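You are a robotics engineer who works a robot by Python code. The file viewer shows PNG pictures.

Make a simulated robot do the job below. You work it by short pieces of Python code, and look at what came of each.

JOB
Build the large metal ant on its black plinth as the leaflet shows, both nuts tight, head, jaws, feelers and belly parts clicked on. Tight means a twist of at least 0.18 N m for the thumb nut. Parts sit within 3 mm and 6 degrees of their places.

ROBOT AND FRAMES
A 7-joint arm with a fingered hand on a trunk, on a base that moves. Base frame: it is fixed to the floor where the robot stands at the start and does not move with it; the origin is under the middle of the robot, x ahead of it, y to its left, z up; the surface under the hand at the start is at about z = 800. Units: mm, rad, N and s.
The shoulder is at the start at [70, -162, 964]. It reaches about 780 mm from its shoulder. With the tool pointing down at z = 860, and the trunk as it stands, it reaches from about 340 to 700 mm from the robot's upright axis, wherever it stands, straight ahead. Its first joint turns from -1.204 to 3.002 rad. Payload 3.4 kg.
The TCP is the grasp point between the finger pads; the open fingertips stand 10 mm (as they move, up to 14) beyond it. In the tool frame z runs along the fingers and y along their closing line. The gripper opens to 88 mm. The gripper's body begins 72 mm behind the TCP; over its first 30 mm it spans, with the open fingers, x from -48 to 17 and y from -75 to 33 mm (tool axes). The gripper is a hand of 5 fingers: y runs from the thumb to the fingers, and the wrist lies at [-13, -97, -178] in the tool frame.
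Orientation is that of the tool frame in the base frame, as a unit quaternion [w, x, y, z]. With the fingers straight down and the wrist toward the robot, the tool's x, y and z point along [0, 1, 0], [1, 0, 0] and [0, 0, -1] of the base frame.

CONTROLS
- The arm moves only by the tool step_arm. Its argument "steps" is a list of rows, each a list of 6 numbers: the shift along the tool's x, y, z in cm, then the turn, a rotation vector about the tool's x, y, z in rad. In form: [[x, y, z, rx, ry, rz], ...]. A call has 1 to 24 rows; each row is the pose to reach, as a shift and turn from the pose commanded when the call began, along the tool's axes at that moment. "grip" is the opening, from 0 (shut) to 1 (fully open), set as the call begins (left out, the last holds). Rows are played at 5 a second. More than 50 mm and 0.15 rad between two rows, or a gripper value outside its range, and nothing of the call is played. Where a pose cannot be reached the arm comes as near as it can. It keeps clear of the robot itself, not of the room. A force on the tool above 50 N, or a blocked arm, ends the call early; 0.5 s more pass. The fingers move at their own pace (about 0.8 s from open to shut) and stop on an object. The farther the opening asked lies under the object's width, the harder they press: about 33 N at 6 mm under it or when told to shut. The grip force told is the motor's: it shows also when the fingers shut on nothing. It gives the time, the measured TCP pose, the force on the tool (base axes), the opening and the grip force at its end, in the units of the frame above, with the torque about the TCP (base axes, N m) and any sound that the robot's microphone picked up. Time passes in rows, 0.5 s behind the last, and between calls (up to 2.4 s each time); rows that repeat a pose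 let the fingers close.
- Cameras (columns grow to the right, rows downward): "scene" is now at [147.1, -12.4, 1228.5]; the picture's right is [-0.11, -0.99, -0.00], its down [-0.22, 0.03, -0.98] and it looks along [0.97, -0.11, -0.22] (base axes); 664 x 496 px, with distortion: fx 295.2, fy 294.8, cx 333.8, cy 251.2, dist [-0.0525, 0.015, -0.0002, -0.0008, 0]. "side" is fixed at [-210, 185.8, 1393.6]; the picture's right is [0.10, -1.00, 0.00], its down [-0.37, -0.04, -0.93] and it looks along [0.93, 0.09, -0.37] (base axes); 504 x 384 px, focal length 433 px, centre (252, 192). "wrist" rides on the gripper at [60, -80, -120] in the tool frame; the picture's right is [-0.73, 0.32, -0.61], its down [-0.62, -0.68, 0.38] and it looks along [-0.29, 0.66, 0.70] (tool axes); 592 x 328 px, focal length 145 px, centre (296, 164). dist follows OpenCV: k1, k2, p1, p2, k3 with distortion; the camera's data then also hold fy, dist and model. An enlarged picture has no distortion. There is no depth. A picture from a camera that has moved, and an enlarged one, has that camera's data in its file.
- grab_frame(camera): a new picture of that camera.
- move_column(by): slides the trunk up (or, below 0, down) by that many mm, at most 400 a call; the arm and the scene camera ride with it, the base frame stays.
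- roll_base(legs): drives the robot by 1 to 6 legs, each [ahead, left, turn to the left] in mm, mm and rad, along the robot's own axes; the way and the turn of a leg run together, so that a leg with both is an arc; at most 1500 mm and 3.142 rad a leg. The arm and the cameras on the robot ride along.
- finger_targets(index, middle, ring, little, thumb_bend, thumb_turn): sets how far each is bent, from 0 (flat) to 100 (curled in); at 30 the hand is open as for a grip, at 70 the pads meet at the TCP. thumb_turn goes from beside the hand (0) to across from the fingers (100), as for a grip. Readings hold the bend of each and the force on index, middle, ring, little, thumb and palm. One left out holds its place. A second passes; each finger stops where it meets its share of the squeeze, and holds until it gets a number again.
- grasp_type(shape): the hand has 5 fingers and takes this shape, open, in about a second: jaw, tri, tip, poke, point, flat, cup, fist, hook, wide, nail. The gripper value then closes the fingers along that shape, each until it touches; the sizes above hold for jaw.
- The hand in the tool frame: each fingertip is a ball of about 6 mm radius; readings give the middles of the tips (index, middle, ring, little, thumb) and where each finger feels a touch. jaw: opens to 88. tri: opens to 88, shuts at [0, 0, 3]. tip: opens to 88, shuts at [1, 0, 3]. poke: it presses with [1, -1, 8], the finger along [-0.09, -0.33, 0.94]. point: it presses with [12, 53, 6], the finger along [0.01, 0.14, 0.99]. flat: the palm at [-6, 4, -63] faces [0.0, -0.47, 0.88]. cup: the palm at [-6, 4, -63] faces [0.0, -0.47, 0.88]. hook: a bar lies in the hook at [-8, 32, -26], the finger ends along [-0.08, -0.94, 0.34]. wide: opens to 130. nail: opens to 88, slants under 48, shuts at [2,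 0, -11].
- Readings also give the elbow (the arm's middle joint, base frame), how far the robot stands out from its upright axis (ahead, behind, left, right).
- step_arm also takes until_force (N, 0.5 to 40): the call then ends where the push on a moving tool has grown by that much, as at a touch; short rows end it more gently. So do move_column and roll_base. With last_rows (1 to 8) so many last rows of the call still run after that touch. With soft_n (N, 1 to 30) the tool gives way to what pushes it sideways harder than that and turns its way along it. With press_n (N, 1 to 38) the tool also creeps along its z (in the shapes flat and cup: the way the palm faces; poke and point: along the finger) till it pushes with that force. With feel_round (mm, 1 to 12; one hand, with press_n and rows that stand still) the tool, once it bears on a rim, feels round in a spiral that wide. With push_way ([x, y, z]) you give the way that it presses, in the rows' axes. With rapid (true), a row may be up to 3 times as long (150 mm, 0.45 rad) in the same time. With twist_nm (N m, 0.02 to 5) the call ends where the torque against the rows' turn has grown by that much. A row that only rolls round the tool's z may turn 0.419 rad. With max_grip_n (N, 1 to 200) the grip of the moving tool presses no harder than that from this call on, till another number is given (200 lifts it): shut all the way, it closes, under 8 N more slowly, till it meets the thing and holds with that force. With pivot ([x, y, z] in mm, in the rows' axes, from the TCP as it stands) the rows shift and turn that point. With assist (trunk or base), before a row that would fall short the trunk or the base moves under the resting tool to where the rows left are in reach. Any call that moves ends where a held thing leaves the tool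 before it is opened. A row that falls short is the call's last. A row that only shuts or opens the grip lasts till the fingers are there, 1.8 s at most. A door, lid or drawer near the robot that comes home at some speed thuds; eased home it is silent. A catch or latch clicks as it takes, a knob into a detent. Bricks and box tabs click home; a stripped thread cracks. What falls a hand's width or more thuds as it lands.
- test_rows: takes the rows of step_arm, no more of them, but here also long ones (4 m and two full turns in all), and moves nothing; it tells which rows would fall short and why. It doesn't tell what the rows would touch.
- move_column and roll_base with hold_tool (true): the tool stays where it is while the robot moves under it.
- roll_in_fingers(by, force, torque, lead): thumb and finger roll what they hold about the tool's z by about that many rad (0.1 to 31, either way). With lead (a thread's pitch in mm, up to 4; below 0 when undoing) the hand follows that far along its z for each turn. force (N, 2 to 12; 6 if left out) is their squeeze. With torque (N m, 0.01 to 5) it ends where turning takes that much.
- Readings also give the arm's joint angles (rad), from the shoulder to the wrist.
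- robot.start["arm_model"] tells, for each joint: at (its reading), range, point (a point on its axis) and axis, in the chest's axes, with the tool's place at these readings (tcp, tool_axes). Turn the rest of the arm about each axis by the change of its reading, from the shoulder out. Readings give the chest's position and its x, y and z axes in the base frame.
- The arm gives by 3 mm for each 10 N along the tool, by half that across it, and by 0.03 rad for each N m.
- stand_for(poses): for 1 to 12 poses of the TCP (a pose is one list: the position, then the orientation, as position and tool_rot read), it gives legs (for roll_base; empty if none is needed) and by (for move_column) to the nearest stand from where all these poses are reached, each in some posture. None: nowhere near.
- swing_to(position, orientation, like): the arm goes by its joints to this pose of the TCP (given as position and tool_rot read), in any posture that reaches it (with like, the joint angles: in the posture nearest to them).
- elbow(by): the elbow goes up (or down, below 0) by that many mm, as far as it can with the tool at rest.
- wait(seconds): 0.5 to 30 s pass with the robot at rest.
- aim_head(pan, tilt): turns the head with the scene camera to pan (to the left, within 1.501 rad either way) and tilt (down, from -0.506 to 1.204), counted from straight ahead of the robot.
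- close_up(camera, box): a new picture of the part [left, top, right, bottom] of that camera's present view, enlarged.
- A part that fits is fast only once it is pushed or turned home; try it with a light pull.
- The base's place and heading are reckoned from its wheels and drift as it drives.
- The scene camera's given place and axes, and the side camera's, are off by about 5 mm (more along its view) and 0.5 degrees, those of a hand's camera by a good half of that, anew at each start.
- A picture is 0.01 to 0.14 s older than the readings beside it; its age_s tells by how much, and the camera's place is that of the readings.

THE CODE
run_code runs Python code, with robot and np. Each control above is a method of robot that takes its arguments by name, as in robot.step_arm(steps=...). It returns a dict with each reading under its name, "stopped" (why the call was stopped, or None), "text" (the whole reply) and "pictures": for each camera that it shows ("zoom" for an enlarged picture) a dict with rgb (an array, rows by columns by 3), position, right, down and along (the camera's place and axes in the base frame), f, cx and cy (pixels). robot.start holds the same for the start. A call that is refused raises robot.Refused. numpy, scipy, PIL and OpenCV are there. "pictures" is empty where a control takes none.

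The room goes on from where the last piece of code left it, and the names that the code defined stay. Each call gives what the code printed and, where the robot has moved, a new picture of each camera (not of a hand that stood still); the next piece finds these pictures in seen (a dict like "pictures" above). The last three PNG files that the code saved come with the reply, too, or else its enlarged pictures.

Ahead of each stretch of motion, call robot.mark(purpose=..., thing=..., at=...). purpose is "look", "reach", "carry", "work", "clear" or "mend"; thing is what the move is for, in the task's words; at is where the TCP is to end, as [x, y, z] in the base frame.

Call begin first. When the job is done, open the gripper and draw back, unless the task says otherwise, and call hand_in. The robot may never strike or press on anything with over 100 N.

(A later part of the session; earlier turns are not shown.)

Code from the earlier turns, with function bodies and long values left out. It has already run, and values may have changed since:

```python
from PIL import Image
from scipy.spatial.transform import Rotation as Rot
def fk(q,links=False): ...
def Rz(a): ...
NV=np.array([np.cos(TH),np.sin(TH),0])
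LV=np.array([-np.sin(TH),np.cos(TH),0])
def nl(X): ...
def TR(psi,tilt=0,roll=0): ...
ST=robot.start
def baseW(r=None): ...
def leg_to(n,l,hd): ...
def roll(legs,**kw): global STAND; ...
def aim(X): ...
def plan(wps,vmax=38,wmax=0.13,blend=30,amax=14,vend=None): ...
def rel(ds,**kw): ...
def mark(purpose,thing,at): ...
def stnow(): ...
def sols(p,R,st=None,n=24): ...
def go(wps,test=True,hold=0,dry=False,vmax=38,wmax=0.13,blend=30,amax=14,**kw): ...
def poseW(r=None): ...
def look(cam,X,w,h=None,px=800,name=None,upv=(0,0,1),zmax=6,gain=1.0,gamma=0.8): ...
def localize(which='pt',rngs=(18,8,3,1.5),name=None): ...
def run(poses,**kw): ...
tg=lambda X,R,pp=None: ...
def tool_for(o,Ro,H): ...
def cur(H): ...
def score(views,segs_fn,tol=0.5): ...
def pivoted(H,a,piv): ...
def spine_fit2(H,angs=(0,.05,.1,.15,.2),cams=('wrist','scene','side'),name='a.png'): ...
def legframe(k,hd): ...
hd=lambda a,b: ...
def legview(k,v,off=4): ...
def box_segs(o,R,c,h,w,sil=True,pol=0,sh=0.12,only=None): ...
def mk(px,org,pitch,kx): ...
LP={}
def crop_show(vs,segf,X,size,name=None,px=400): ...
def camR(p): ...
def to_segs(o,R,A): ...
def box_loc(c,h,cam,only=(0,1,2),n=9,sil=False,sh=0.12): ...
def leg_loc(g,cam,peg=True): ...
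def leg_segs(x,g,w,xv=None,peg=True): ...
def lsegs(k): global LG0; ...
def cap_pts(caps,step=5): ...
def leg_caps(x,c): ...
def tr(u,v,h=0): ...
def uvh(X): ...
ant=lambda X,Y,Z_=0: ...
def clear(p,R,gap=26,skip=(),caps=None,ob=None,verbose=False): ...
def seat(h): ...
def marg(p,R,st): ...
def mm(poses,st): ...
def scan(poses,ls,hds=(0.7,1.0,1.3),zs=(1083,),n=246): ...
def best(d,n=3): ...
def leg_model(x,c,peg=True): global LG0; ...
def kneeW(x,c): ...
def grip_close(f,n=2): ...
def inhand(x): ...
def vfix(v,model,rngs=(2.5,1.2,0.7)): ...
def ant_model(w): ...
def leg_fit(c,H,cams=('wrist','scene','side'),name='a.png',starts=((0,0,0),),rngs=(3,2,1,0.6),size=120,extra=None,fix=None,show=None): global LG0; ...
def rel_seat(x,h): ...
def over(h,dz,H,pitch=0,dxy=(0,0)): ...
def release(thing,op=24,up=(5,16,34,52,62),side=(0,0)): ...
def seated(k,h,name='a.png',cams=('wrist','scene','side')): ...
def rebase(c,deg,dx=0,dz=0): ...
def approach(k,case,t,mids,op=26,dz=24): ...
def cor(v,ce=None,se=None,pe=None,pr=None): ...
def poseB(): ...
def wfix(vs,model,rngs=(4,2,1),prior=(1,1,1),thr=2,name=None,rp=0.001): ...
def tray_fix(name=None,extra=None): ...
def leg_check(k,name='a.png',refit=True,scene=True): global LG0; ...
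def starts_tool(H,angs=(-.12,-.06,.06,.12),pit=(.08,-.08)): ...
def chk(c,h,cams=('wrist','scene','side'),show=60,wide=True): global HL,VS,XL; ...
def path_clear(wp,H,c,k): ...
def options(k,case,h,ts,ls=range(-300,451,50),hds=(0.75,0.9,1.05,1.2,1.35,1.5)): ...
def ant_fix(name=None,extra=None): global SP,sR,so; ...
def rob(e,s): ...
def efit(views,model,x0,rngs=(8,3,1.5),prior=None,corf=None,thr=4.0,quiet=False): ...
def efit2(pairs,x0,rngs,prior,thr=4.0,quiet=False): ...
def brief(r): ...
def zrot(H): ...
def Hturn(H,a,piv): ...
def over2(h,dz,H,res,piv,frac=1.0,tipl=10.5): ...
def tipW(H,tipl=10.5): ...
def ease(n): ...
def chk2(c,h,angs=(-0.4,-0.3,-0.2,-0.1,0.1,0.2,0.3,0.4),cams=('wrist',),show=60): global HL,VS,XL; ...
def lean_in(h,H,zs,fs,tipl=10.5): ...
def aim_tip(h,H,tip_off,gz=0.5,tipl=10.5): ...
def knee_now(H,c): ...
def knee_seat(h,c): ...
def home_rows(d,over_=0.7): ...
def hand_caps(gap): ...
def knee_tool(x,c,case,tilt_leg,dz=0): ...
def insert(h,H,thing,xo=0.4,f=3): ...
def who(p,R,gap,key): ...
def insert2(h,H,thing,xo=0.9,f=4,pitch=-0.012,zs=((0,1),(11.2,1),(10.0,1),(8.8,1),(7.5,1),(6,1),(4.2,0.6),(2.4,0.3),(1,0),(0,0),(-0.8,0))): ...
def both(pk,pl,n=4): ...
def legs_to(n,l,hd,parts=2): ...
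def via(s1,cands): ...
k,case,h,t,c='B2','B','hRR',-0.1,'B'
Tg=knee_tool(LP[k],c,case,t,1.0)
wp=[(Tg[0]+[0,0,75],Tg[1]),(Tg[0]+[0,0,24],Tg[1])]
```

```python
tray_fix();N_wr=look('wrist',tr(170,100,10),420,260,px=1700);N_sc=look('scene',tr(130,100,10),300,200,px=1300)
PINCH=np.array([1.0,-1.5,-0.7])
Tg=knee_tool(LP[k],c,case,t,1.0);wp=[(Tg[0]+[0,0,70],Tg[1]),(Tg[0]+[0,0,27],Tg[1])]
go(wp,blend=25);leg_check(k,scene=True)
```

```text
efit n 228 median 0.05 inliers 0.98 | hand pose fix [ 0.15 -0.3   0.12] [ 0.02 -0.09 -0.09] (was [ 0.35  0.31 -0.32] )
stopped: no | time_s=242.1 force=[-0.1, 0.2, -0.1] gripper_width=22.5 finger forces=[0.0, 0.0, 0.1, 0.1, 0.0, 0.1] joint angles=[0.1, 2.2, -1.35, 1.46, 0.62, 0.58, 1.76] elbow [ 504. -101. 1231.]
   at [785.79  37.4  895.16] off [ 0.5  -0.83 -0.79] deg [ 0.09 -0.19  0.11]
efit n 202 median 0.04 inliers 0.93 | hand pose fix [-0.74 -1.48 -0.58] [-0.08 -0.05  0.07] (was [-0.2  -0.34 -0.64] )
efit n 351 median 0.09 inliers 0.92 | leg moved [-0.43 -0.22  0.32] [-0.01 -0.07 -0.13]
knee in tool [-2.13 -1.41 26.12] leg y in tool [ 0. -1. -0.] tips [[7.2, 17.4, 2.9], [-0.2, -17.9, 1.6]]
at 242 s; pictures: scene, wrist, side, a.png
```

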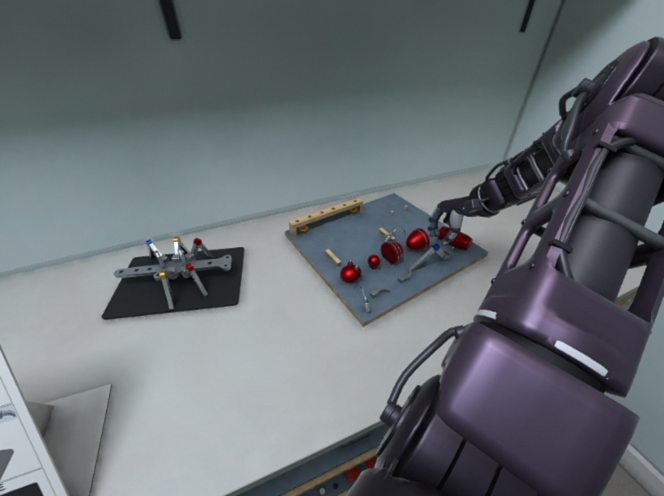

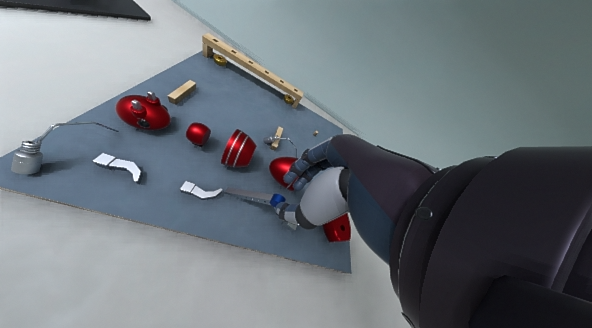

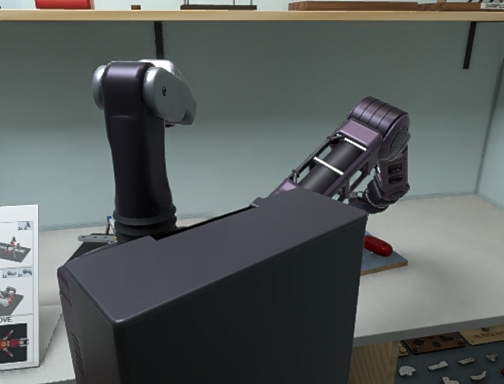

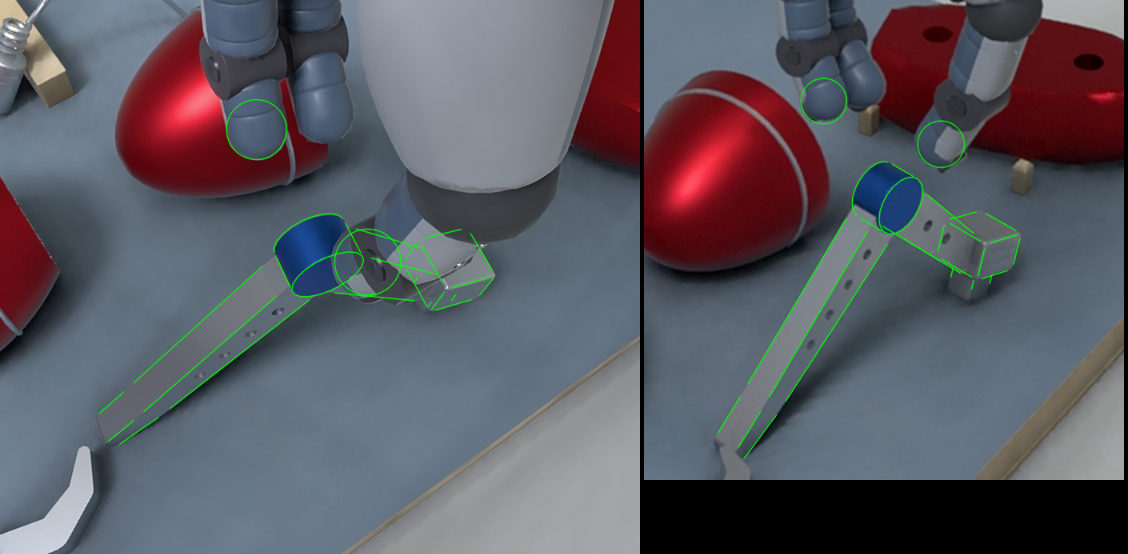

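```python
O_wr=look('wrist',tr(150,115,15),270,150,px=1700);O_wr2=look('wrist',tr(90,45,8),220,140,px=1500)
Tg=knee_tool(LP[k],c,case,t,0.6); r=run([(Tg[0]+[0,0,z],Tg[1]) for z in (23,16,10,5,2,0)],until_force=2.5); leg_check(k,scene=True);print(ST['fingertips'])
P_wr=look('wrist',tr(150,115,15),270,150,px=1700);P_wr2=look('wrist',tr(90,45,8),220,140,px=1500)
Image.fromarray(P_wr['rgb']).save('b.png')
```

```text
stopped: no | time_s=243.9 force=[1.4, 0.3, 0.6] gripper_width=22.5 finger forces=[0.0, 0.0, 0.0, 0.0, 0.1, 0.0] joint angles=[0.12, 2.14, -1.35, 1.47, 0.63, 0.52, 1.73] elbow [ 507. -106. 1220.]
   at [785.46  40.17 869.52] off [0.59 2.16 0.64] deg [ 0.02  0.22 -0.28]
efit n 183 median 0.03 inliers 0.96 | hand pose fix [-0.3  -0.44 -0.31] [-0.04  0.14  0.  ] (was [0.84 0.64 0.22] )
efit n 347 median 0.06 inliers 0.93 | leg moved [ 0.1  -0.14 -0.22] [ 0.11 -0.03 -0.04]
knee in tool [-0.47 -1.22 -0.02] leg y in tool [-0.01 -1.    0.01] tips [[7.2, 17.4, 2.9], [-0.2, -17.9, 1.6]]
[[7.2, 17.4, 2.9], [-8.7, 17.3, 3.5], [-21.0, -6.1, -46.7], [-30.4, -6.8, -52.2], [-0.2, -17.9, 1.6]]
at 244 s; pictures: scene, wrist, side, a.png, b.png
```

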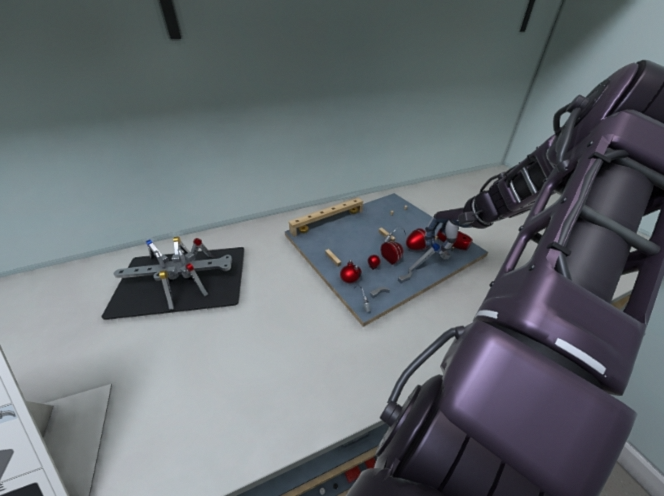

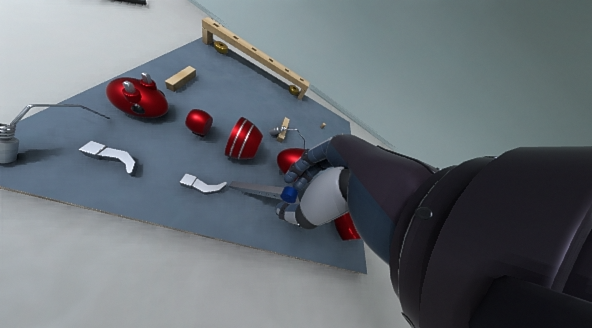

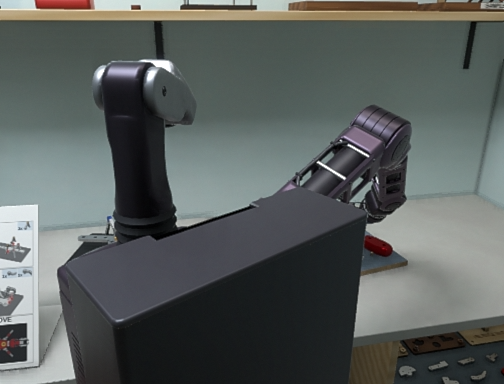

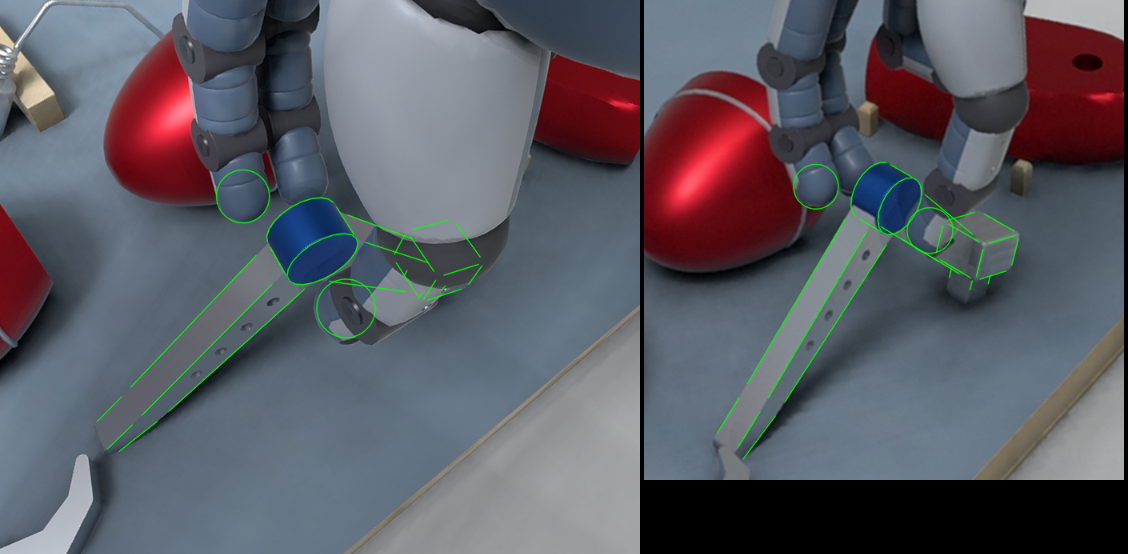

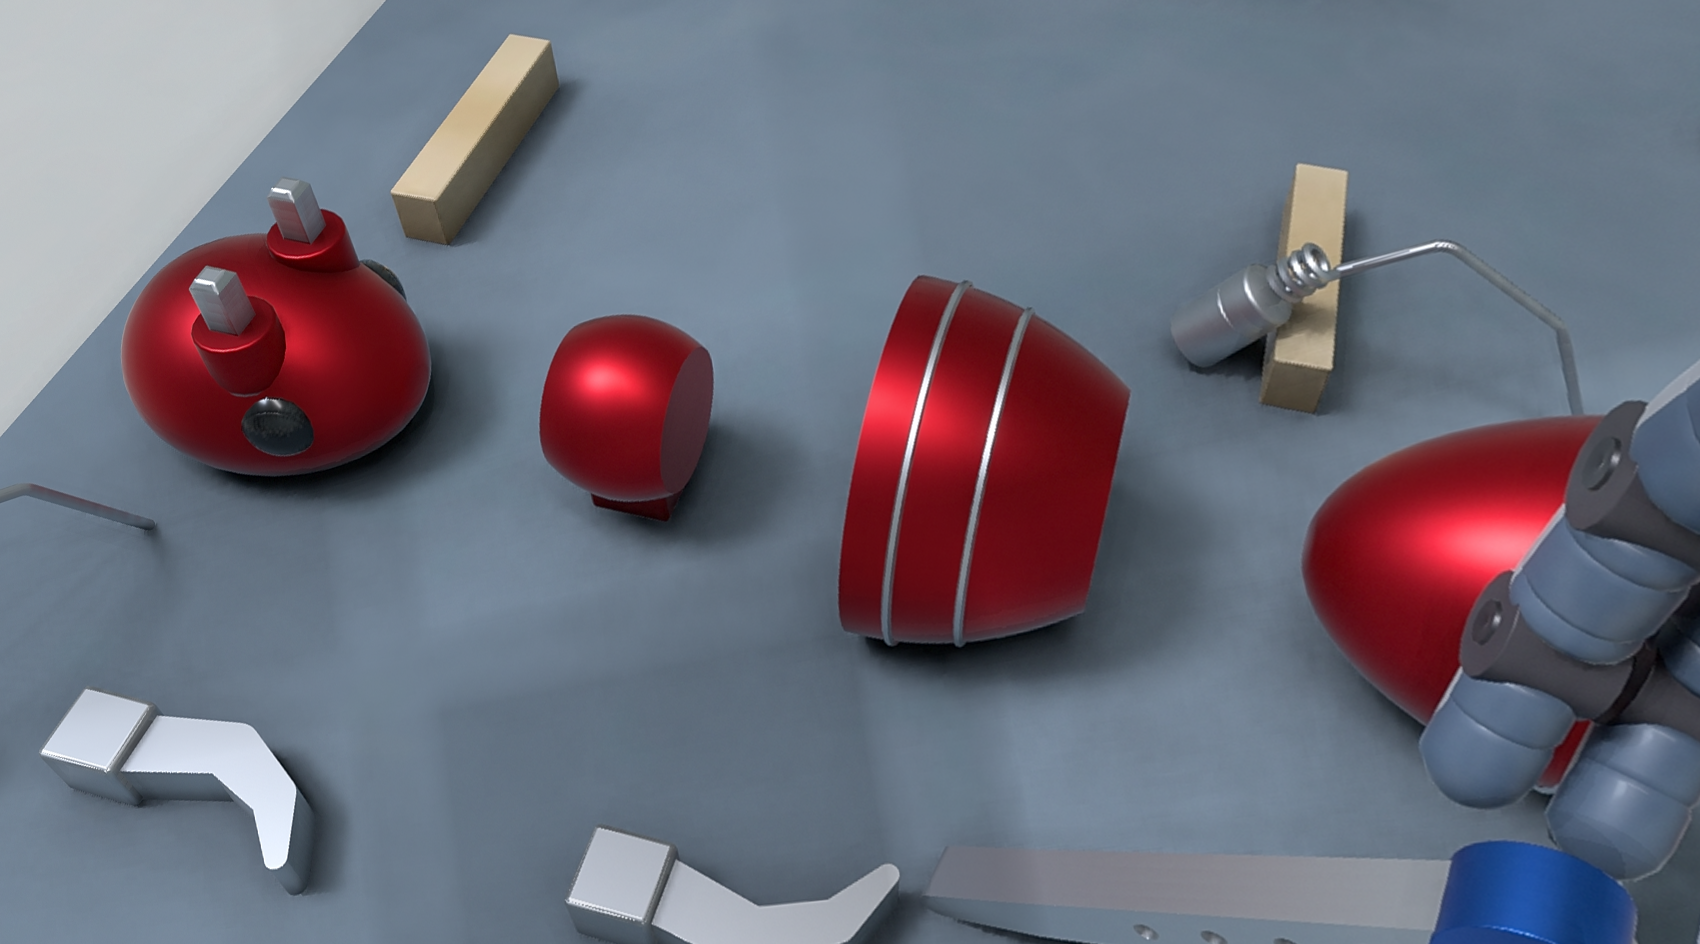

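```python
p,R=poseW();d=R@[-1.2,0,0.7]
r=rel([d]*4,grip=0,max_grip_n=10)
XL,HL,VS=leg_fit(c,inhand(LP[k]),cams=('wrist','scene'),starts=starts_tool(inhand(LP[k]),(-0.2,-0.1,0.1,0.2)),show=110);print(HL[1][:,1],ST['fingertips'])
p,R=poseW();T=over(h,22,HL)
wp=[(p+[0,0,110],R),(np.array([770,350,990.]),TR(0.55,-0.1)),(T[0]+[-15,-50,78],T[1]),(T[0]+[0,0,42],T[1]),T]
path_clear(wp,HL,c,k);print([round(mm([w],stnow()),2) for w in wp+[over(h,0,HL)]],clear(*over(h,0,HL),36,(k,),verbose=True))
go(wp+[over(h,0,HL)],dry=True,blend=22,vmax=42,amax=11)
```

```text
stopped: no | time_s=245.2 force=[0.3, -0.4, -0.1] gripper_width=4.7 finger forces=[2.2, 3.2, 0.0, 0.0, 5.4, 0.0] joint angles=[0.12, 2.14, -1.35, 1.46, 0.63, 0.52, 1.73] elbow [ 509. -109. 1215.]
   > mean force: [0.31, -0.08, 0.18]
   > touch: [[8.5, 1.9, 4.2], [-6.0, 2.9, 3.3], -, -, [0.1, -6.9, 1.2]]
   at [784.67  38.99 867.15]
350; 349; 351; 107; 103; 350; 350; efit n 406 median 0.09 inliers 0.96 | leg [792.33   4.56 827.7 ] [107.36 -15.66  -0.45] knee in tool [ 1.   -3.24 -1.51]
[-0.04 -1.    0.01] [[7.2, 5.7, 4.6], [-7.1, 7.9, 2.5], [-20.2, -5.7, -47.8], [-29.7, -7.2, -52.5], [0.2, -12.5, 3.3]]
clearance hand (31.9, 'bel2') leg (6.8, 'floor')
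[np.float64(0.43), np.float64(0.01), np.float64(0.42), np.float64(0.45), np.float64(0.51), np.float64(0.54)] [(30.7, 'spine'), (31.0, 'posts'), (31.2, 'Y2')]
24 would fall short: row 11, 12, 13, 14, 15, 16, 17, 18, 19, 20, 21, 22, 23, 24 (row 11: joint 2, 7 at its end (1 is at the shoulder); short by 40.0 mm and 0.052 rad; another posture of the arm reaches the last pose; with assist the robot looks for a place from which the rows are in reach)
at 245 s; pictures: scene, wrist, side, a.png
```

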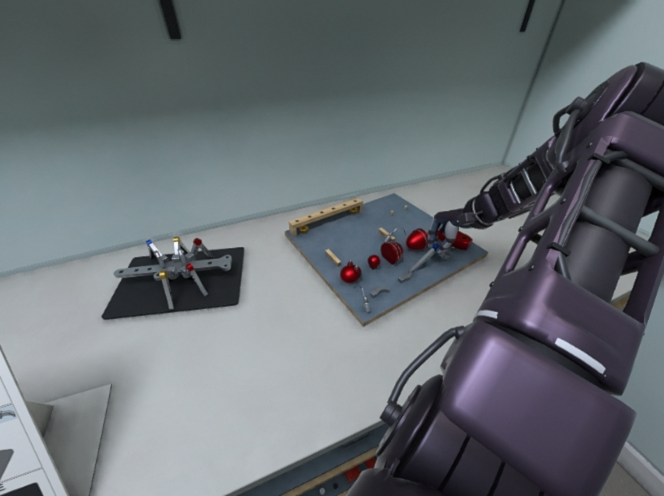

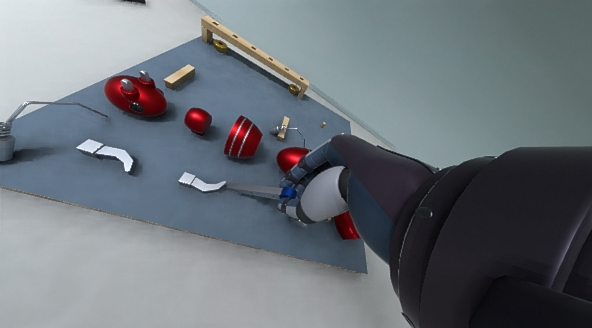

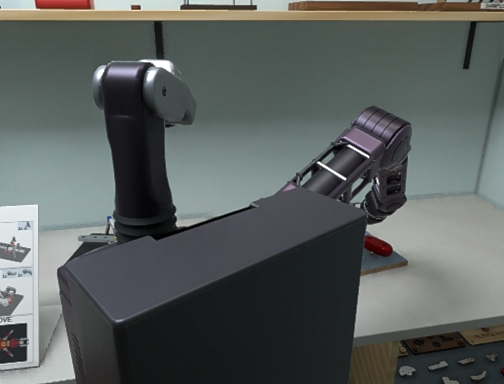

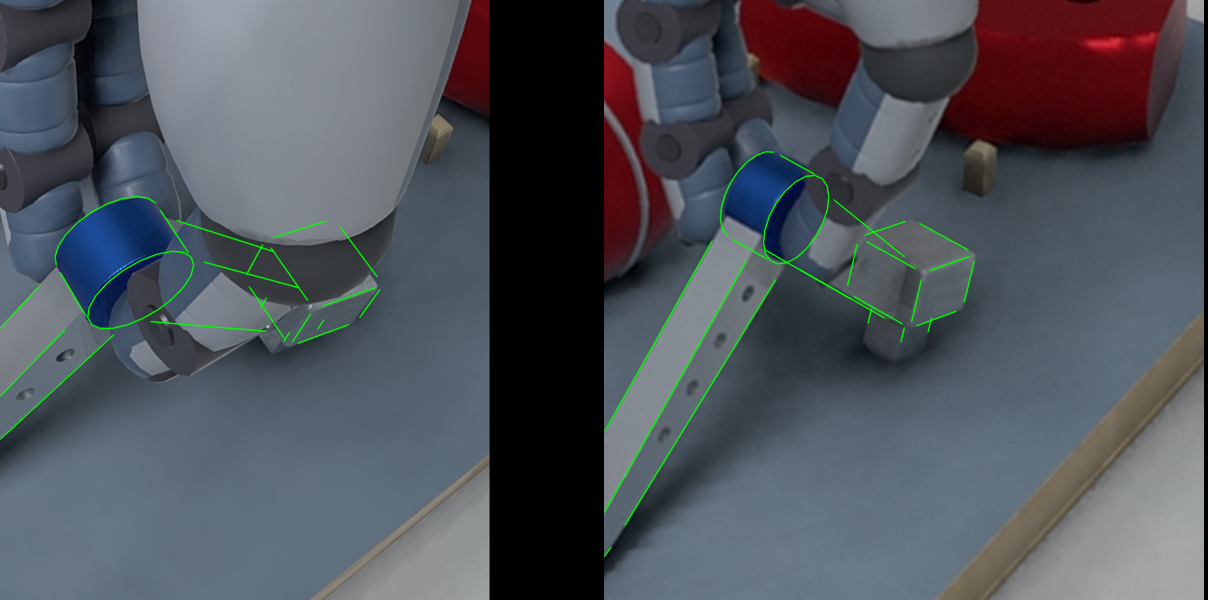

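```python
for P,psi,tl in [((850,350,980),0.55,-0.1),((850,350,980),0.9,-0.1),((880,350,970),0.9,0.2),((850,350,970),1.2,0.2),((900,350,960),0.55,-0.3),((820,350,960),1.2,-0.1)]:
    wp=[(p+[0,0,100],R),(np.array(P,float),TR(psi,tl)),(T[0]+[0,-50,78],T[1]),(T[0]+[0,0,42],T[1]),T];print(P,psi,tl,end=' ');go(wp+[over(h,0,HL)],dry=True,blend=22,vmax=42,amax=11)
for nm,Q in (('now',(p,R)),('lift',(p+[0,0,100],R)),('mid',(np.array([850,350,980.]),TR(0.55,-0.1))),('place',T)):
    print(nm)
    for x in sols(*Q,stnow(),24):
        if x[1][2]<0.3 and x[2][2]>950: print('  %.2f'%x[0],np.round(x[1],2),np.round(x[2]))
```

```text
(850, 350, 980) 0.55 -0.1 24 would fall short: row 12, 13, 14, 15, 16, 17, 18, 19, 20, 21, 22, 23, 24 (row 12: joint 2, 7 at its end (1 is at the shoulder); short by 9.0 mm and 0.017 rad; another posture of the arm reaches the last pose; with assist the robot looks for a place from which the rows are in reach)
(850, 350, 980) 0.9 -0.1 24 would fall short: row 15, 16, 17, 18, 19, 20, 21, 22, 23, 24 (row 15: joint 2, 7 at its end (1 is at the shoulder); short by 12.0 mm and 0.017 rad; another posture of the arm reaches the last pose; with assist the robot looks for a place from which the rows are in reach)
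(880, 350, 970) 0.9 0.2 24 would fall short: row 17, 18, 19, 20, 21, 22, 23, 24 (row 17: joint 2, 7 at its end (1 is at the shoulder); short by 43.0 mm and 0.035 rad; another posture of the arm reaches the last pose; with assist the robot looks for a place from which the rows are in reach)
(850, 350, 970) 1.2 0.2 24 would fall short: row 17, 18, 19, 20, 21, 22, 23, 24 (row 17: joint 2, 7 at its end (1 is at the shoulder); short by 22.0 mm and 0.035 rad; another posture of the arm reaches the last pose; with assist the robot looks for a place from which the rows are in reach)
(900, 350, 960) 0.55 -0.3 25 would fall short: row 12, 13, 14, 15, 16, 17, 18, 19, 20, 21, 22, 23, 24 (row 12: joint 2, 7 at its end (1 is at the shoulder); short by 31.0 mm and 0.052 rad; another posture of the arm reaches the last pose; with assist the robot looks for a place from which the rows are in reach)
(820, 350, 960) 1.2 -0.1 24 would fall short: row 16, 17, 18, 19, 20, 21, 22, 23, 24 (row 16: joint 2, 7 at its end (1 is at the shoulder); short by 11.0 mm and 0.017 rad; another posture of the arm reaches the last pose; with assist the robot looks for a place from which the rows are in reach)
now
  0.12 [-1.03  2.29 -1.35  1.43 -1.41 -1.29 -1.78] [ 619.  187. 1162.]
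  0.31 [-0.79  2.25 -1.33  1.43 -1.59 -1.11 -1.79] [ 602.  160. 1191.]
  0.35 [-0.54  2.21 -1.32  1.43 -1.79 -0.92 -1.77] [ 580.  128. 1210.]
  0.39 [-0.28  2.17 -1.32  1.43 -2.03 -0.75 -1.68] [ 556.   94. 1218.]
  0.43 [ 0.    2.14 -1.35  1.43 -2.35 -0.6  -1.51] [ 531.   59. 1216.]
  0.07 [ 0.3   2.1  -1.39  1.43 -2.79 -0.5  -1.21] [ 506.   27. 1202.]
  0.39 [ 0.94  2.07 -1.54  1.43  2.48 -0.56 -0.48] [ 465.  -22. 1147.]
  0.50 [ 1.27  2.07 -1.62  1.43  2.12 -0.69 -0.27] [ 451.  -36. 1109.]
  0.48 [ 1.6   2.08 -1.7   1.43  1.86 -0.86 -0.16] [ 444.  -41. 1067.]
  0.37 [ 1.91  2.11 -1.76  1.43  1.65 -1.04 -0.12] [ 443.  -37. 1024.]
  0.18 [ 2.21  2.14 -1.8   1.43  1.46 -1.23 -0.13] [448. -25. 984.]
  0.12 [-1.03  2.29 -1.35  1.43  1.74  1.29  1.37] [ 619.  187. 1162.]
  0.31 [-0.79  2.25 -1.33  1.43  1.56  1.11  1.35] [ 602.  160. 1191.]
  0.35 [-0.54  2.21 -1.32  1.43  1.36  0.92  1.38] [ 580.  128. 1210.]
  0.39 [-0.28  2.17 -1.32  1.43  1.12  0.75  1.46] [ 556.   94. 1218.]
  0.43 [ 0.    2.14 -1.35  1.43  0.8   0.6   1.63] [ 531.   59. 1216.]
  0.46 [ 0.3   2.1  -1.39  1.43  0.35  0.5   1.93] [ 506.   27. 1202.]
  0.49 [ 0.61  2.08 -1.46  1.43 -0.18  0.48  2.32] [ 483.   -1. 1179.]
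  0.34 [ 0.94  2.07 -1.54  1.43 -0.66  0.56  2.66] [ 465.  -22. 1147.]
  0.13 [ 1.27  2.07 -1.62  1.43 -1.02  0.69  2.87] [ 451.  -36. 1109.]
  0.02 [ 1.6   2.08 -1.7   1.43 -1.28  0.86  2.98] [ 444.  -41. 1067.]
lift
  0.10 [-0.74  2.41 -1.57  1.41 -1.64 -1.31 -1.61] [ 590.  190. 1229.]
  0.17 [-0.53  2.4  -1.5   1.41 -1.84 -1.13 -1.58] [ 567.  164. 1253.]
  0.18 [-0.32  2.38 -1.43  1.41 -2.06 -0.96 -1.5 ] [ 542.  133. 1267.]
  0.21 [-0.1   2.36 -1.37  1.41 -2.34 -0.82 -1.36] [ 517.  100. 1271.]
  0.18 [ 0.12  2.32 -1.32  1.41 -2.68 -0.71 -1.15] [ 493.   66. 1264.]
  0.08 [ 0.58  2.23 -1.25  1.41  2.78 -0.69 -0.58] [ 457.    5. 1220.]
  0.38 [ 0.83  2.18 -1.24  1.41  2.42 -0.78 -0.35] [ 446.  -18. 1186.]
  0.43 [ 1.1   2.13 -1.25  1.41  2.13 -0.92 -0.19] [ 442.  -33. 1146.]
  0.33 [ 1.39  2.09 -1.29  1.41  1.89 -1.09 -0.1 ] [ 445.  -39. 1105.]
  0.15 [ 1.71  2.05 -1.37  1.41  1.69 -1.27 -0.06] [ 454.  -37. 1064.]
  0.10 [-0.74  2.41 -1.57  1.41  1.5   1.31  1.53] [ 590.  190. 1229.]
  0.17 [-0.53  2.4  -1.5   1.41  1.31  1.13  1.57] [ 567.  164. 1253.]
  0.18 [-0.32  2.38 -1.43  1.41  1.08  0.96  1.64] [ 542.  133. 1267.]
  0.21 [-0.1   2.36 -1.37  1.41  0.8   0.82  1.78] [ 517.  100. 1271.]
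  0.24 [ 0.12  2.32 -1.32  1.41  0.46  0.71  1.99] [ 493.   66. 1264.]
  0.29 [ 0.34  2.28 -1.28  1.41  0.05  0.66  2.27] [ 473.   33. 1246.]
  0.33 [ 0.58  2.23 -1.25  1.41 -0.36  0.69  2.56] [ 457.    5. 1220.]
  0.21 [ 0.83  2.18 -1.24  1.41 -0.72  0.78  2.79] [ 446.  -18. 1186.]
  0.05 [ 1.1   2.13 -1.25  1.41 -1.01  0.92  2.95] [ 442.  -33. 1146.]
mid
  0.27 [ 2.25  1.33 -2.12  1.55  1.35 -1.14  0.46] [ 599.  103. 1123.]
  0.08 [ 1.5   1.35 -1.19  1.55  1.2  -1.33  0.4 ] [ 606.  110. 1078.]
  0.27 [ 2.25  1.33 -2.12  1.55 -1.79  1.14 -2.68] [ 599.  103. 1123.]
  0.08 [ 1.5   1.35 -1.19  1.55 -1.94  1.33 -2.74] [ 606.  110. 1078.]
  0.13 [-0.42  2.43 -0.24  1.55  2.29 -0.39  0.19] [ 558.  189. 1273.]
  0.30 [-0.38  2.27 -0.06  1.55  1.92 -0.56  0.41] [ 568.  153. 1246.]
  0.47 [-0.39  2.1   0.15  1.55  1.69 -0.75  0.49] [ 579.  125. 1210.]
  0.05 [-0.42  2.43 -0.24  1.55 -0.85  0.39 -2.95] [ 558.  189. 1273.]
  0.27 [-0.38  2.27 -0.06  1.55 -1.22  0.56 -2.73] [ 568.  153. 1246.]
  0.35 [-0.39  2.1   0.15  1.55 -1.45  0.75 -2.66] [ 579.  125. 1210.]
place
  0.15 [ 1.94  0.34 -2.42  1.1   1.74 -0.66  0.72] [ 587.  391. 1163.]
  0.42 [ 1.84  0.43 -2.15  1.1   1.52 -0.81  0.73] [ 602.  378. 1137.]
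  0.46 [ 1.72  0.48 -1.86  1.1   1.32 -0.95  0.7 ] [ 610.  370. 1107.]
  0.32 [ 1.57  0.5  -1.57  1.1   1.13 -1.09  0.64] [ 614.  367. 1075.]
  0.20 [ 1.43  0.48 -1.27  1.1   0.95 -1.22  0.56] [ 611.  370. 1043.]
  0.09 [ 1.31  0.42 -0.99  1.1   0.76 -1.33  0.46] [ 602.  379. 1013.]
  0.15 [ 1.94  0.34 -2.42  1.1  -1.4   0.66 -2.42] [ 587.  391. 1163.]
  0.42 [ 1.84  0.43 -2.15  1.1  -1.62  0.81 -2.41] [ 602.  378. 1137.]
  0.46 [ 1.72  0.48 -1.86  1.1  -1.82  0.95 -2.44] [ 610.  370. 1107.]
  0.32 [ 1.57  0.5  -1.57  1.1  -2.01  1.09 -2.5 ] [ 614.  367. 1075.]
  0.20 [ 1.43  0.48 -1.27  1.1  -2.19  1.22 -2.58] [ 611.  370. 1043.]
  0.09 [ 1.31  0.42 -0.99  1.1  -2.38  1.33 -2.68] [ 602.  379. 1013.]
at 245 s; pictures: scene, wrist, side
```

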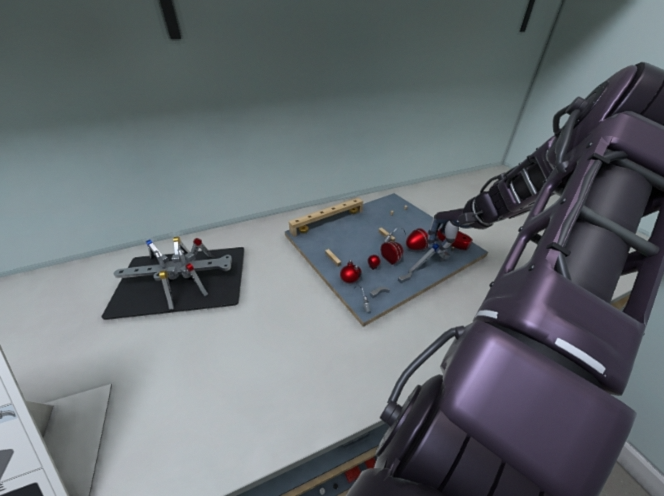

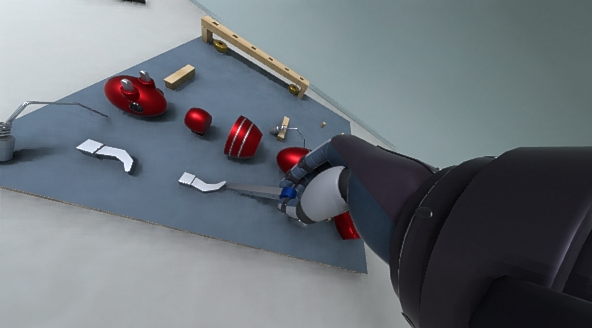

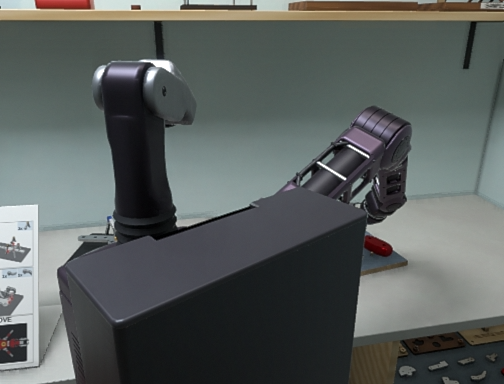

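```python
def fkW(q,st=None):
    n_,l,hd,zc=st or stnow();c_=NV*n_+LV*l+[0,0,zc];Rb=Rz(hd);P,R_,pts,_=fk(q,True);return Rb@P+c_,Rb@R_,pts@Rb.T+c_
def near_sol(P,R_,q,st=None):
    s=sols(P,R_,st or stnow(),72);return min(s,key=lambda x:np.abs(x[1]-q).sum())[1]
def swing_sim(q0,q1,H=None,c=None,k=None,gap=18,n=13):
    for f in np.linspace(0,1,n):
        P,R_,pts=fkW(q0+(q1-q0)*f);s=''
        if H is not None:
            x=np.concatenate([P+R_@H[0],Rot.from_matrix(R_@H[1]).as_euler('ZYX')]);s=(np.round(np.degrees(x[3:])),clear(np.zeros(3),np.eye(3),caps=leg_caps(x,c),skip=(k,)))
        print('%.2f'%f,np.round(P),'n,l',np.round(nl(P)[:2]),'elbow',np.round(nl(pts[3])),'wrist',np.round(nl(pts[5])),clear(P,R_,gap,skip=(k,)),s)
p,R=poseW();q0=near_sol(p+[0,0,120],R,np.array([0.12,2.32,-1.32,1.41,0.46,0.71,1.99]))
T=over(h,22,HL);TU=(T[0]+[0,-15,85],T[1]);q1=near_sol(*TU,np.array([1.75,0.55,-1.9,1.15,1.4,-1.0,0.7]));print(q0,q1)
swing_sim(q0,q1,HL,c,k)
```

```text
[ 0.13  2.35 -1.31  1.39  0.41  0.75  2.06] [ 1.89  0.51 -1.88  1.13  1.46 -1.06  0.62]
0.00 [784.  39. 988.] n,l [ 762. -190.] elbow [ 486.  -76. 1271.] wrist [ 666. -233. 1161.] [(120.8, 'bel2')] (array([107., -16.,  -1.]), [(82.1, 'bel1')])
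0.08 [811.  34. 942.] n,l [ 786. -203.] elbow [ 482. -110. 1229.] wrist [ 665. -247. 1099.] [(69.3, 'bel2')] (array([106., -19.,  -8.]), [(37.8, 'bel1')])
0.17 [836.  45. 892.] n,l [ 813. -199.] elbow [ 488. -131. 1182.] wrist [ 677. -241. 1036.] [(14.1, 'bel2')] (array([104., -21., -13.]), [(0.6, 'bel1')])
0.25 [859.  74. 843.] n,l [ 844. -178.] elbow [ 502. -140. 1135.] wrist [ 699. -217.  980.] [(-23.6, 'bel2')] (array([102., -23., -16.]), [(-29.7, 'floor')])
0.33 [879. 123. 801.] n,l [ 877. -137.] elbow [ 524. -136. 1093.] wrist [ 731. -176.  936.] [(-27.7, 'floor')] (array([100., -25., -16.]), [(-72.8, 'floor')])
0.42 [894. 189. 770.] n,l [911. -78.] elbow [ 553. -120. 1059.] wrist [ 767. -120.  907.] [(-58.1, 'floor')] (array([100., -26., -14.]), [(-104.0, 'floor')])
0.50 [902. 268. 756.] n,l [941.  -5.] elbow [ 585.  -93. 1036.] wrist [805. -54. 897.] [(-72.6, 'floor')] (array([101., -26., -12.]), [(-119.0, 'floor')])
0.58 [902. 353. 759.] n,l [965.  77.] elbow [ 618.  -58. 1026.] wrist [838.  20. 906.] [(-69.2, 'floor')] (array([104., -25., -10.]), [(-115.6, 'floor')])
0.67 [891. 439. 780.] n,l [980. 162.] elbow [ 648.  -17. 1029.] wrist [864.  98. 934.] [(-47.9, 'floor')] (array([109., -23.,  -7.]), [(-93.6, 'floor')])
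0.75 [869. 518. 817.] n,l [982. 244.] elbow [ 673.   28. 1046.] wrist [879. 176. 978.] [(-10.9, 'floor')] (array([116., -20.,  -6.]), [(-55.0, 'floor')])
0.83 [837. 586. 866.] n,l [971. 318.] elbow [ 688.   74. 1075.] wrist [ 879.  250. 1033.] [(-9.6, 'R2')] (array([124., -15.,  -4.]), [(-9.2, 'R2')])
0.92 [797. 638. 923.] n,l [947. 380.] elbow [ 692.  120. 1113.] wrist [ 862.  319. 1096.] [(20.4, 'posts')] (array([132.,  -8.,  -2.]), [(3.1, 'posts')])
1.00 [749. 675. 983.] n,l [913. 429.] elbow [ 683.  163. 1156.] wrist [ 830.  381. 1162.] [(92.2, 'posts')] (array([141.,   0.,   0.]), [(51.8, 'posts')])
at 245 s; pictures: none, as the robot has not moved
```

```python
T=over(h,22,HL);good=[]
for P,psi,tl,ro in [((850,200,1000),0.3,-0.1,-0.5),((850,250,1000),0.3,-0.1,-0.6),((850,250,1000),0.3,-0.1,-0.4),((850,300,1000),0.4,-0.1,-0.5),((830,150,990),0.0,-0.1,-0.5),((830,150,990),-0.1,-0.1,-0.7),((850,250,1000),0.1,-0.3,-0.5),((850,250,1000),0.2,-0.3,-0.75)]:
    wp=[(p+[0,0,100],R),(np.array(P,float),TR(psi,tl,ro)),(T[0]+[0,-60,85],T[1]),(T[0]+[0,0,42],T[1]),T];print(P,psi,tl,ro,end=' ');t_=go(wp+[over(h,0,HL)],dry=True,blend=22,vmax=42,amax=11)
print(t_.keys(),t_['text'])
```

```text
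(850, 200, 1000) 0.3 -0.1 -0.5 24 every row is in reach
(850, 250, 1000) 0.3 -0.1 -0.6 24 every row is in reach
(850, 250, 1000) 0.3 -0.1 -0.4 24 would fall short: row 20, 21, 22, 23, 24 (row 20: joint 1, 2 at its end (1 is at the shoulder); short by 23.0 mm and 0.0 rad; another posture of the arm reaches the last pose; with assist the robot looks for a place from which the rows are in reach)
(850, 300, 1000) 0.4 -0.1 -0.5 24 every row is in reach
(830, 150, 990) 0.0 -0.1 -0.5 26 every row is in reach
(830, 150, 990) -0.1 -0.1 -0.7 27 every row is in reach
(850, 250, 1000) 0.1 -0.3 -0.5 24 would fall short: row 20, 21, 22, 23, 24 (row 20: joint 1, 2 at its end (1 is at the shoulder); short by 23.0 mm and 0.0 rad; another posture of the arm reaches the last pose; with assist the robot looks for a place from which the rows are in reach)
(850, 250, 1000) 0.2 -0.3 -0.75 25 every row is in reach
dict_keys(['stopped', 'text', 'every row is in reach', 'fingertips at the last pose, as now bent (base frame)', 'pictures']) every row is in reach
fingertips at the last pose, as now bent (base frame): [[769.0, 684.0, 871.0], [781.0, 674.0, 873.0], [779.0, 659.0, 925.0], [785.0, 652.0, 931.0], [763.0, 665.0, 873.0]]
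at 245 s; pictures: scene, wrist, side
```

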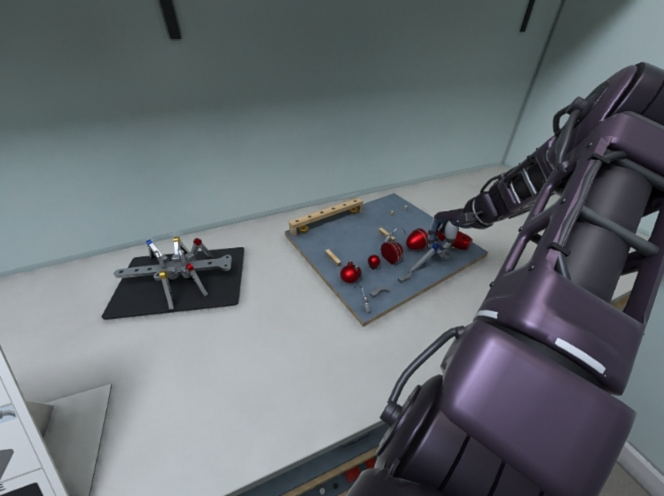

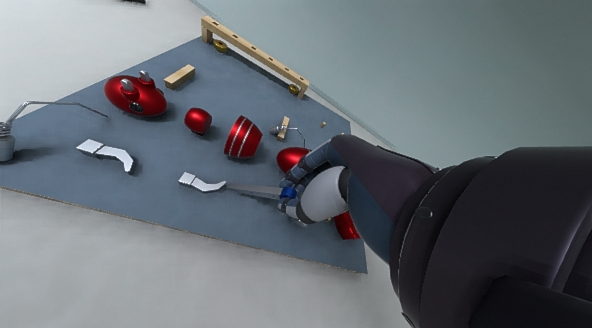

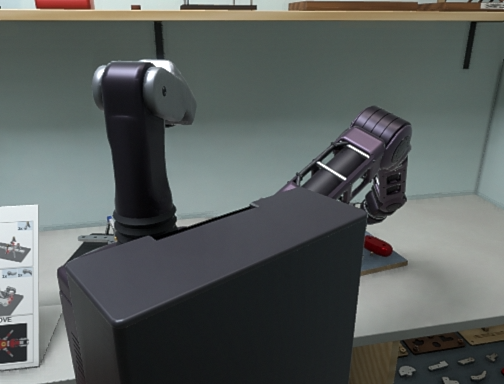

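```python
wp=[(p+[0,0,100],R),(np.array([850,240,1000.]),TR(0.3,-0.1,-0.58)),(T[0]+[0,-60,88],T[1]),(T[0]+[0,0,60],T[1])]
path_clear(wp,HL,c,k);print(len(plan(wp,38,0.13,22,10)))
mark('carry','blue leg',over(h,0,HL)[0])
r=go(wp,blend=22,vmax=38,amax=10)
chk2(c,h,angs=(-0.2,-0.1,0.1,0.2),cams=('wrist','scene'),show=110);go([over(h,20,HL),over(h,0,HL)],dry=True)
```

```text
clearance hand (31.9, 'bel2') leg (6.9, 'floor')
24
stopped: no | time_s=251.9 force=[-0.5, -0.2, -0.2] gripper_width=3.5 finger forces=[3.5, 6.1, 0.0, 0.0, 9.7, 0.1] joint angles=[1.67, 0.48, -1.54, 1.09, 1.18, -1.18, 0.6] elbow [ 693.  179. 1108.]
   > touch: [[7.0, 1.6, 2.9], [-8.4, 2.9, 3.5], -, -, [-1.3, -6.6, 3.2]]
   at [748.57 690.19 956.87] off [-0.92  0.44 -0.73] deg [-0.05 -0.41  0.16]
efit n 421 median 0.06 inliers 0.94 | hand fix [ 0.65 -0.26 -0.86] [-0.01  0.02 -0.02] spine moved [0.11 0.15] 0.03
view fixes [[0.0, -0.06]]
384; 102; 384; 384; 384; 384; 384; efit n 433 median 0.04 inliers 0.94 | leg [779.67 658.45 927.09] [138.96  -1.15   0.37] knee in tool [ 0.77 -2.83 -1.55]
peg root in socket frame [ 1.29  2.09 79.97] tip [ 1.5   2.15 69.47] yaw,pitch,roll [-1.77 -1.15  0.37]
[7.2, 6.4, 2.9] [-0.7, -10.9, 3.2] leg y in tool [-0.01 -1.   -0.  ]
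5 every row is in reach
at 252 s; pictures: scene, wrist, side, a.png
```

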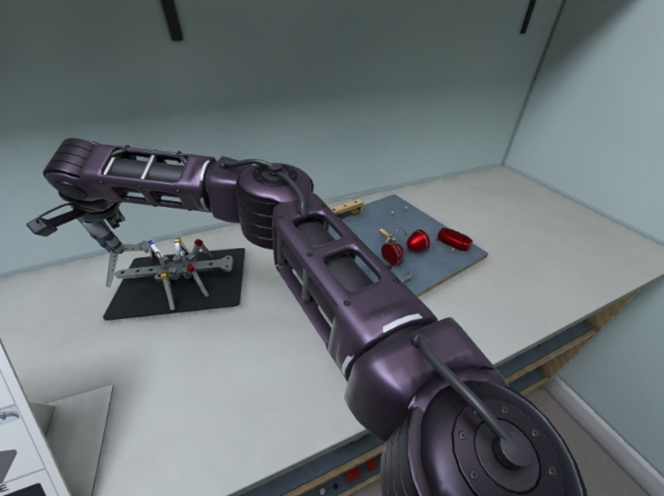

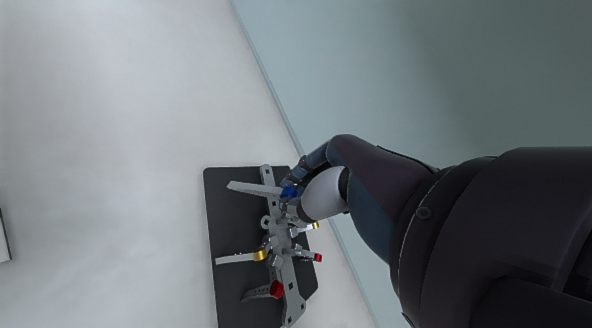

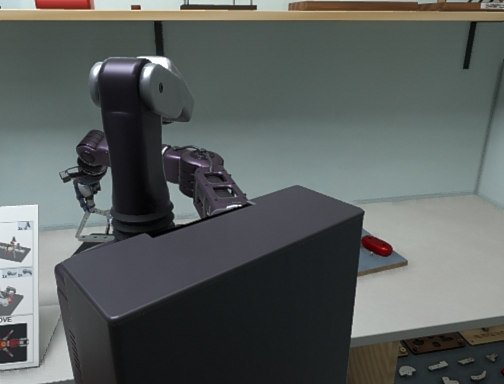

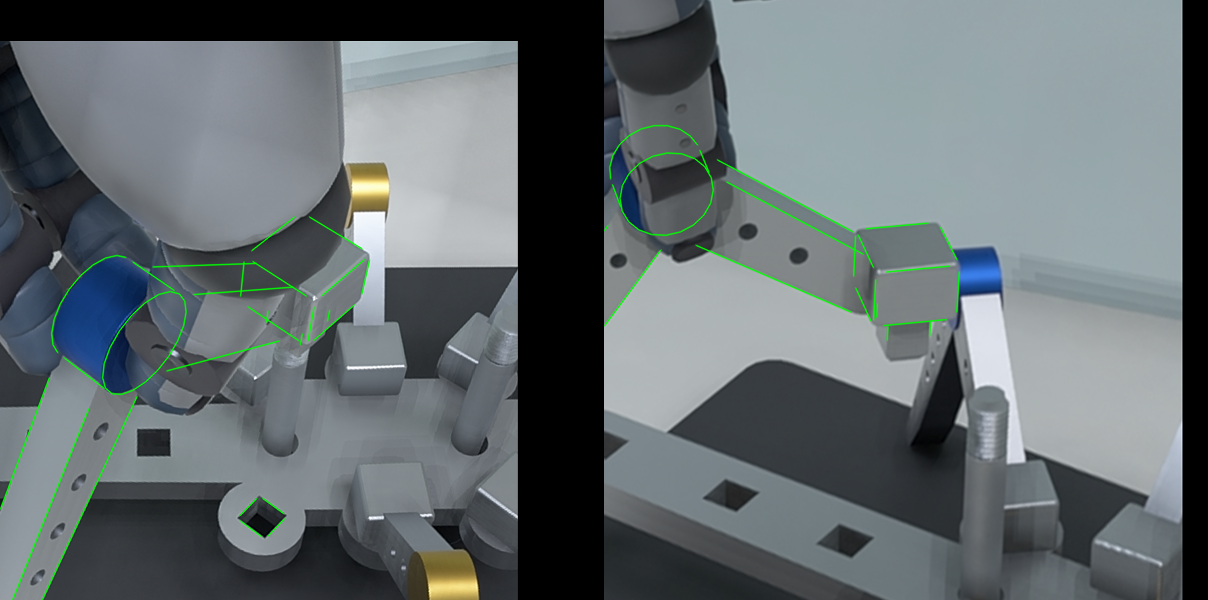

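```python
r=go([over(h,15,HL,pitch=-0.012,dxy=(0.9,0))],amax=6,vmax=20,wmax=0.05);chk2(c,h,angs=(-0.1,0.1),cams=('wrist','scene'),show=60)
```

```text
stopped: no | time_s=253.6 force=[0.6, 0.6, 0.0] gripper_width=3.5 finger forces=[3.6, 6.0, 0.0, 0.0, 9.4, 0.0] joint angles=[1.55, 0.49, -1.55, 1.11, 1.1, -1.08, 0.63] elbow [ 694.  175. 1072.]
   > touch: [[7.3, 1.9, 3.3], [-8.4, 2.4, 3.1], -, -, [-1.0, -7.1, 3.0]]
   at [747.84 690.95 893.69] off [-0.86  0.82  2.55] deg [-0.03  0.27 -0.24]
efit n 306 median 0.05 inliers 0.87 | hand fix [-0.26 -0.81 -0.24] [-0.02  0.03  0.02] spine moved [ 0.03 -0.01] -0.04
view fixes [[-0.03, 0.11]]
383; 383; 383; 383; 383; efit n 416 median 0.03 inliers 0.97 | leg [780.43 660.   864.24] [140.76  -0.77   0.15] knee in tool [ 0.86 -2.87 -1.61]
peg root in socket frame [ 1.72  0.45 17.12] tip [1.86 0.48 6.62] yaw,pitch,roll [ 0.07 -0.77  0.15]
[7.2, 6.4, 2.9] [-0.7, -10.9, 3.2] leg y in tool [-0.01 -1.   -0.  ]
at 254 s; pictures: scene, wrist, side, a.png
```

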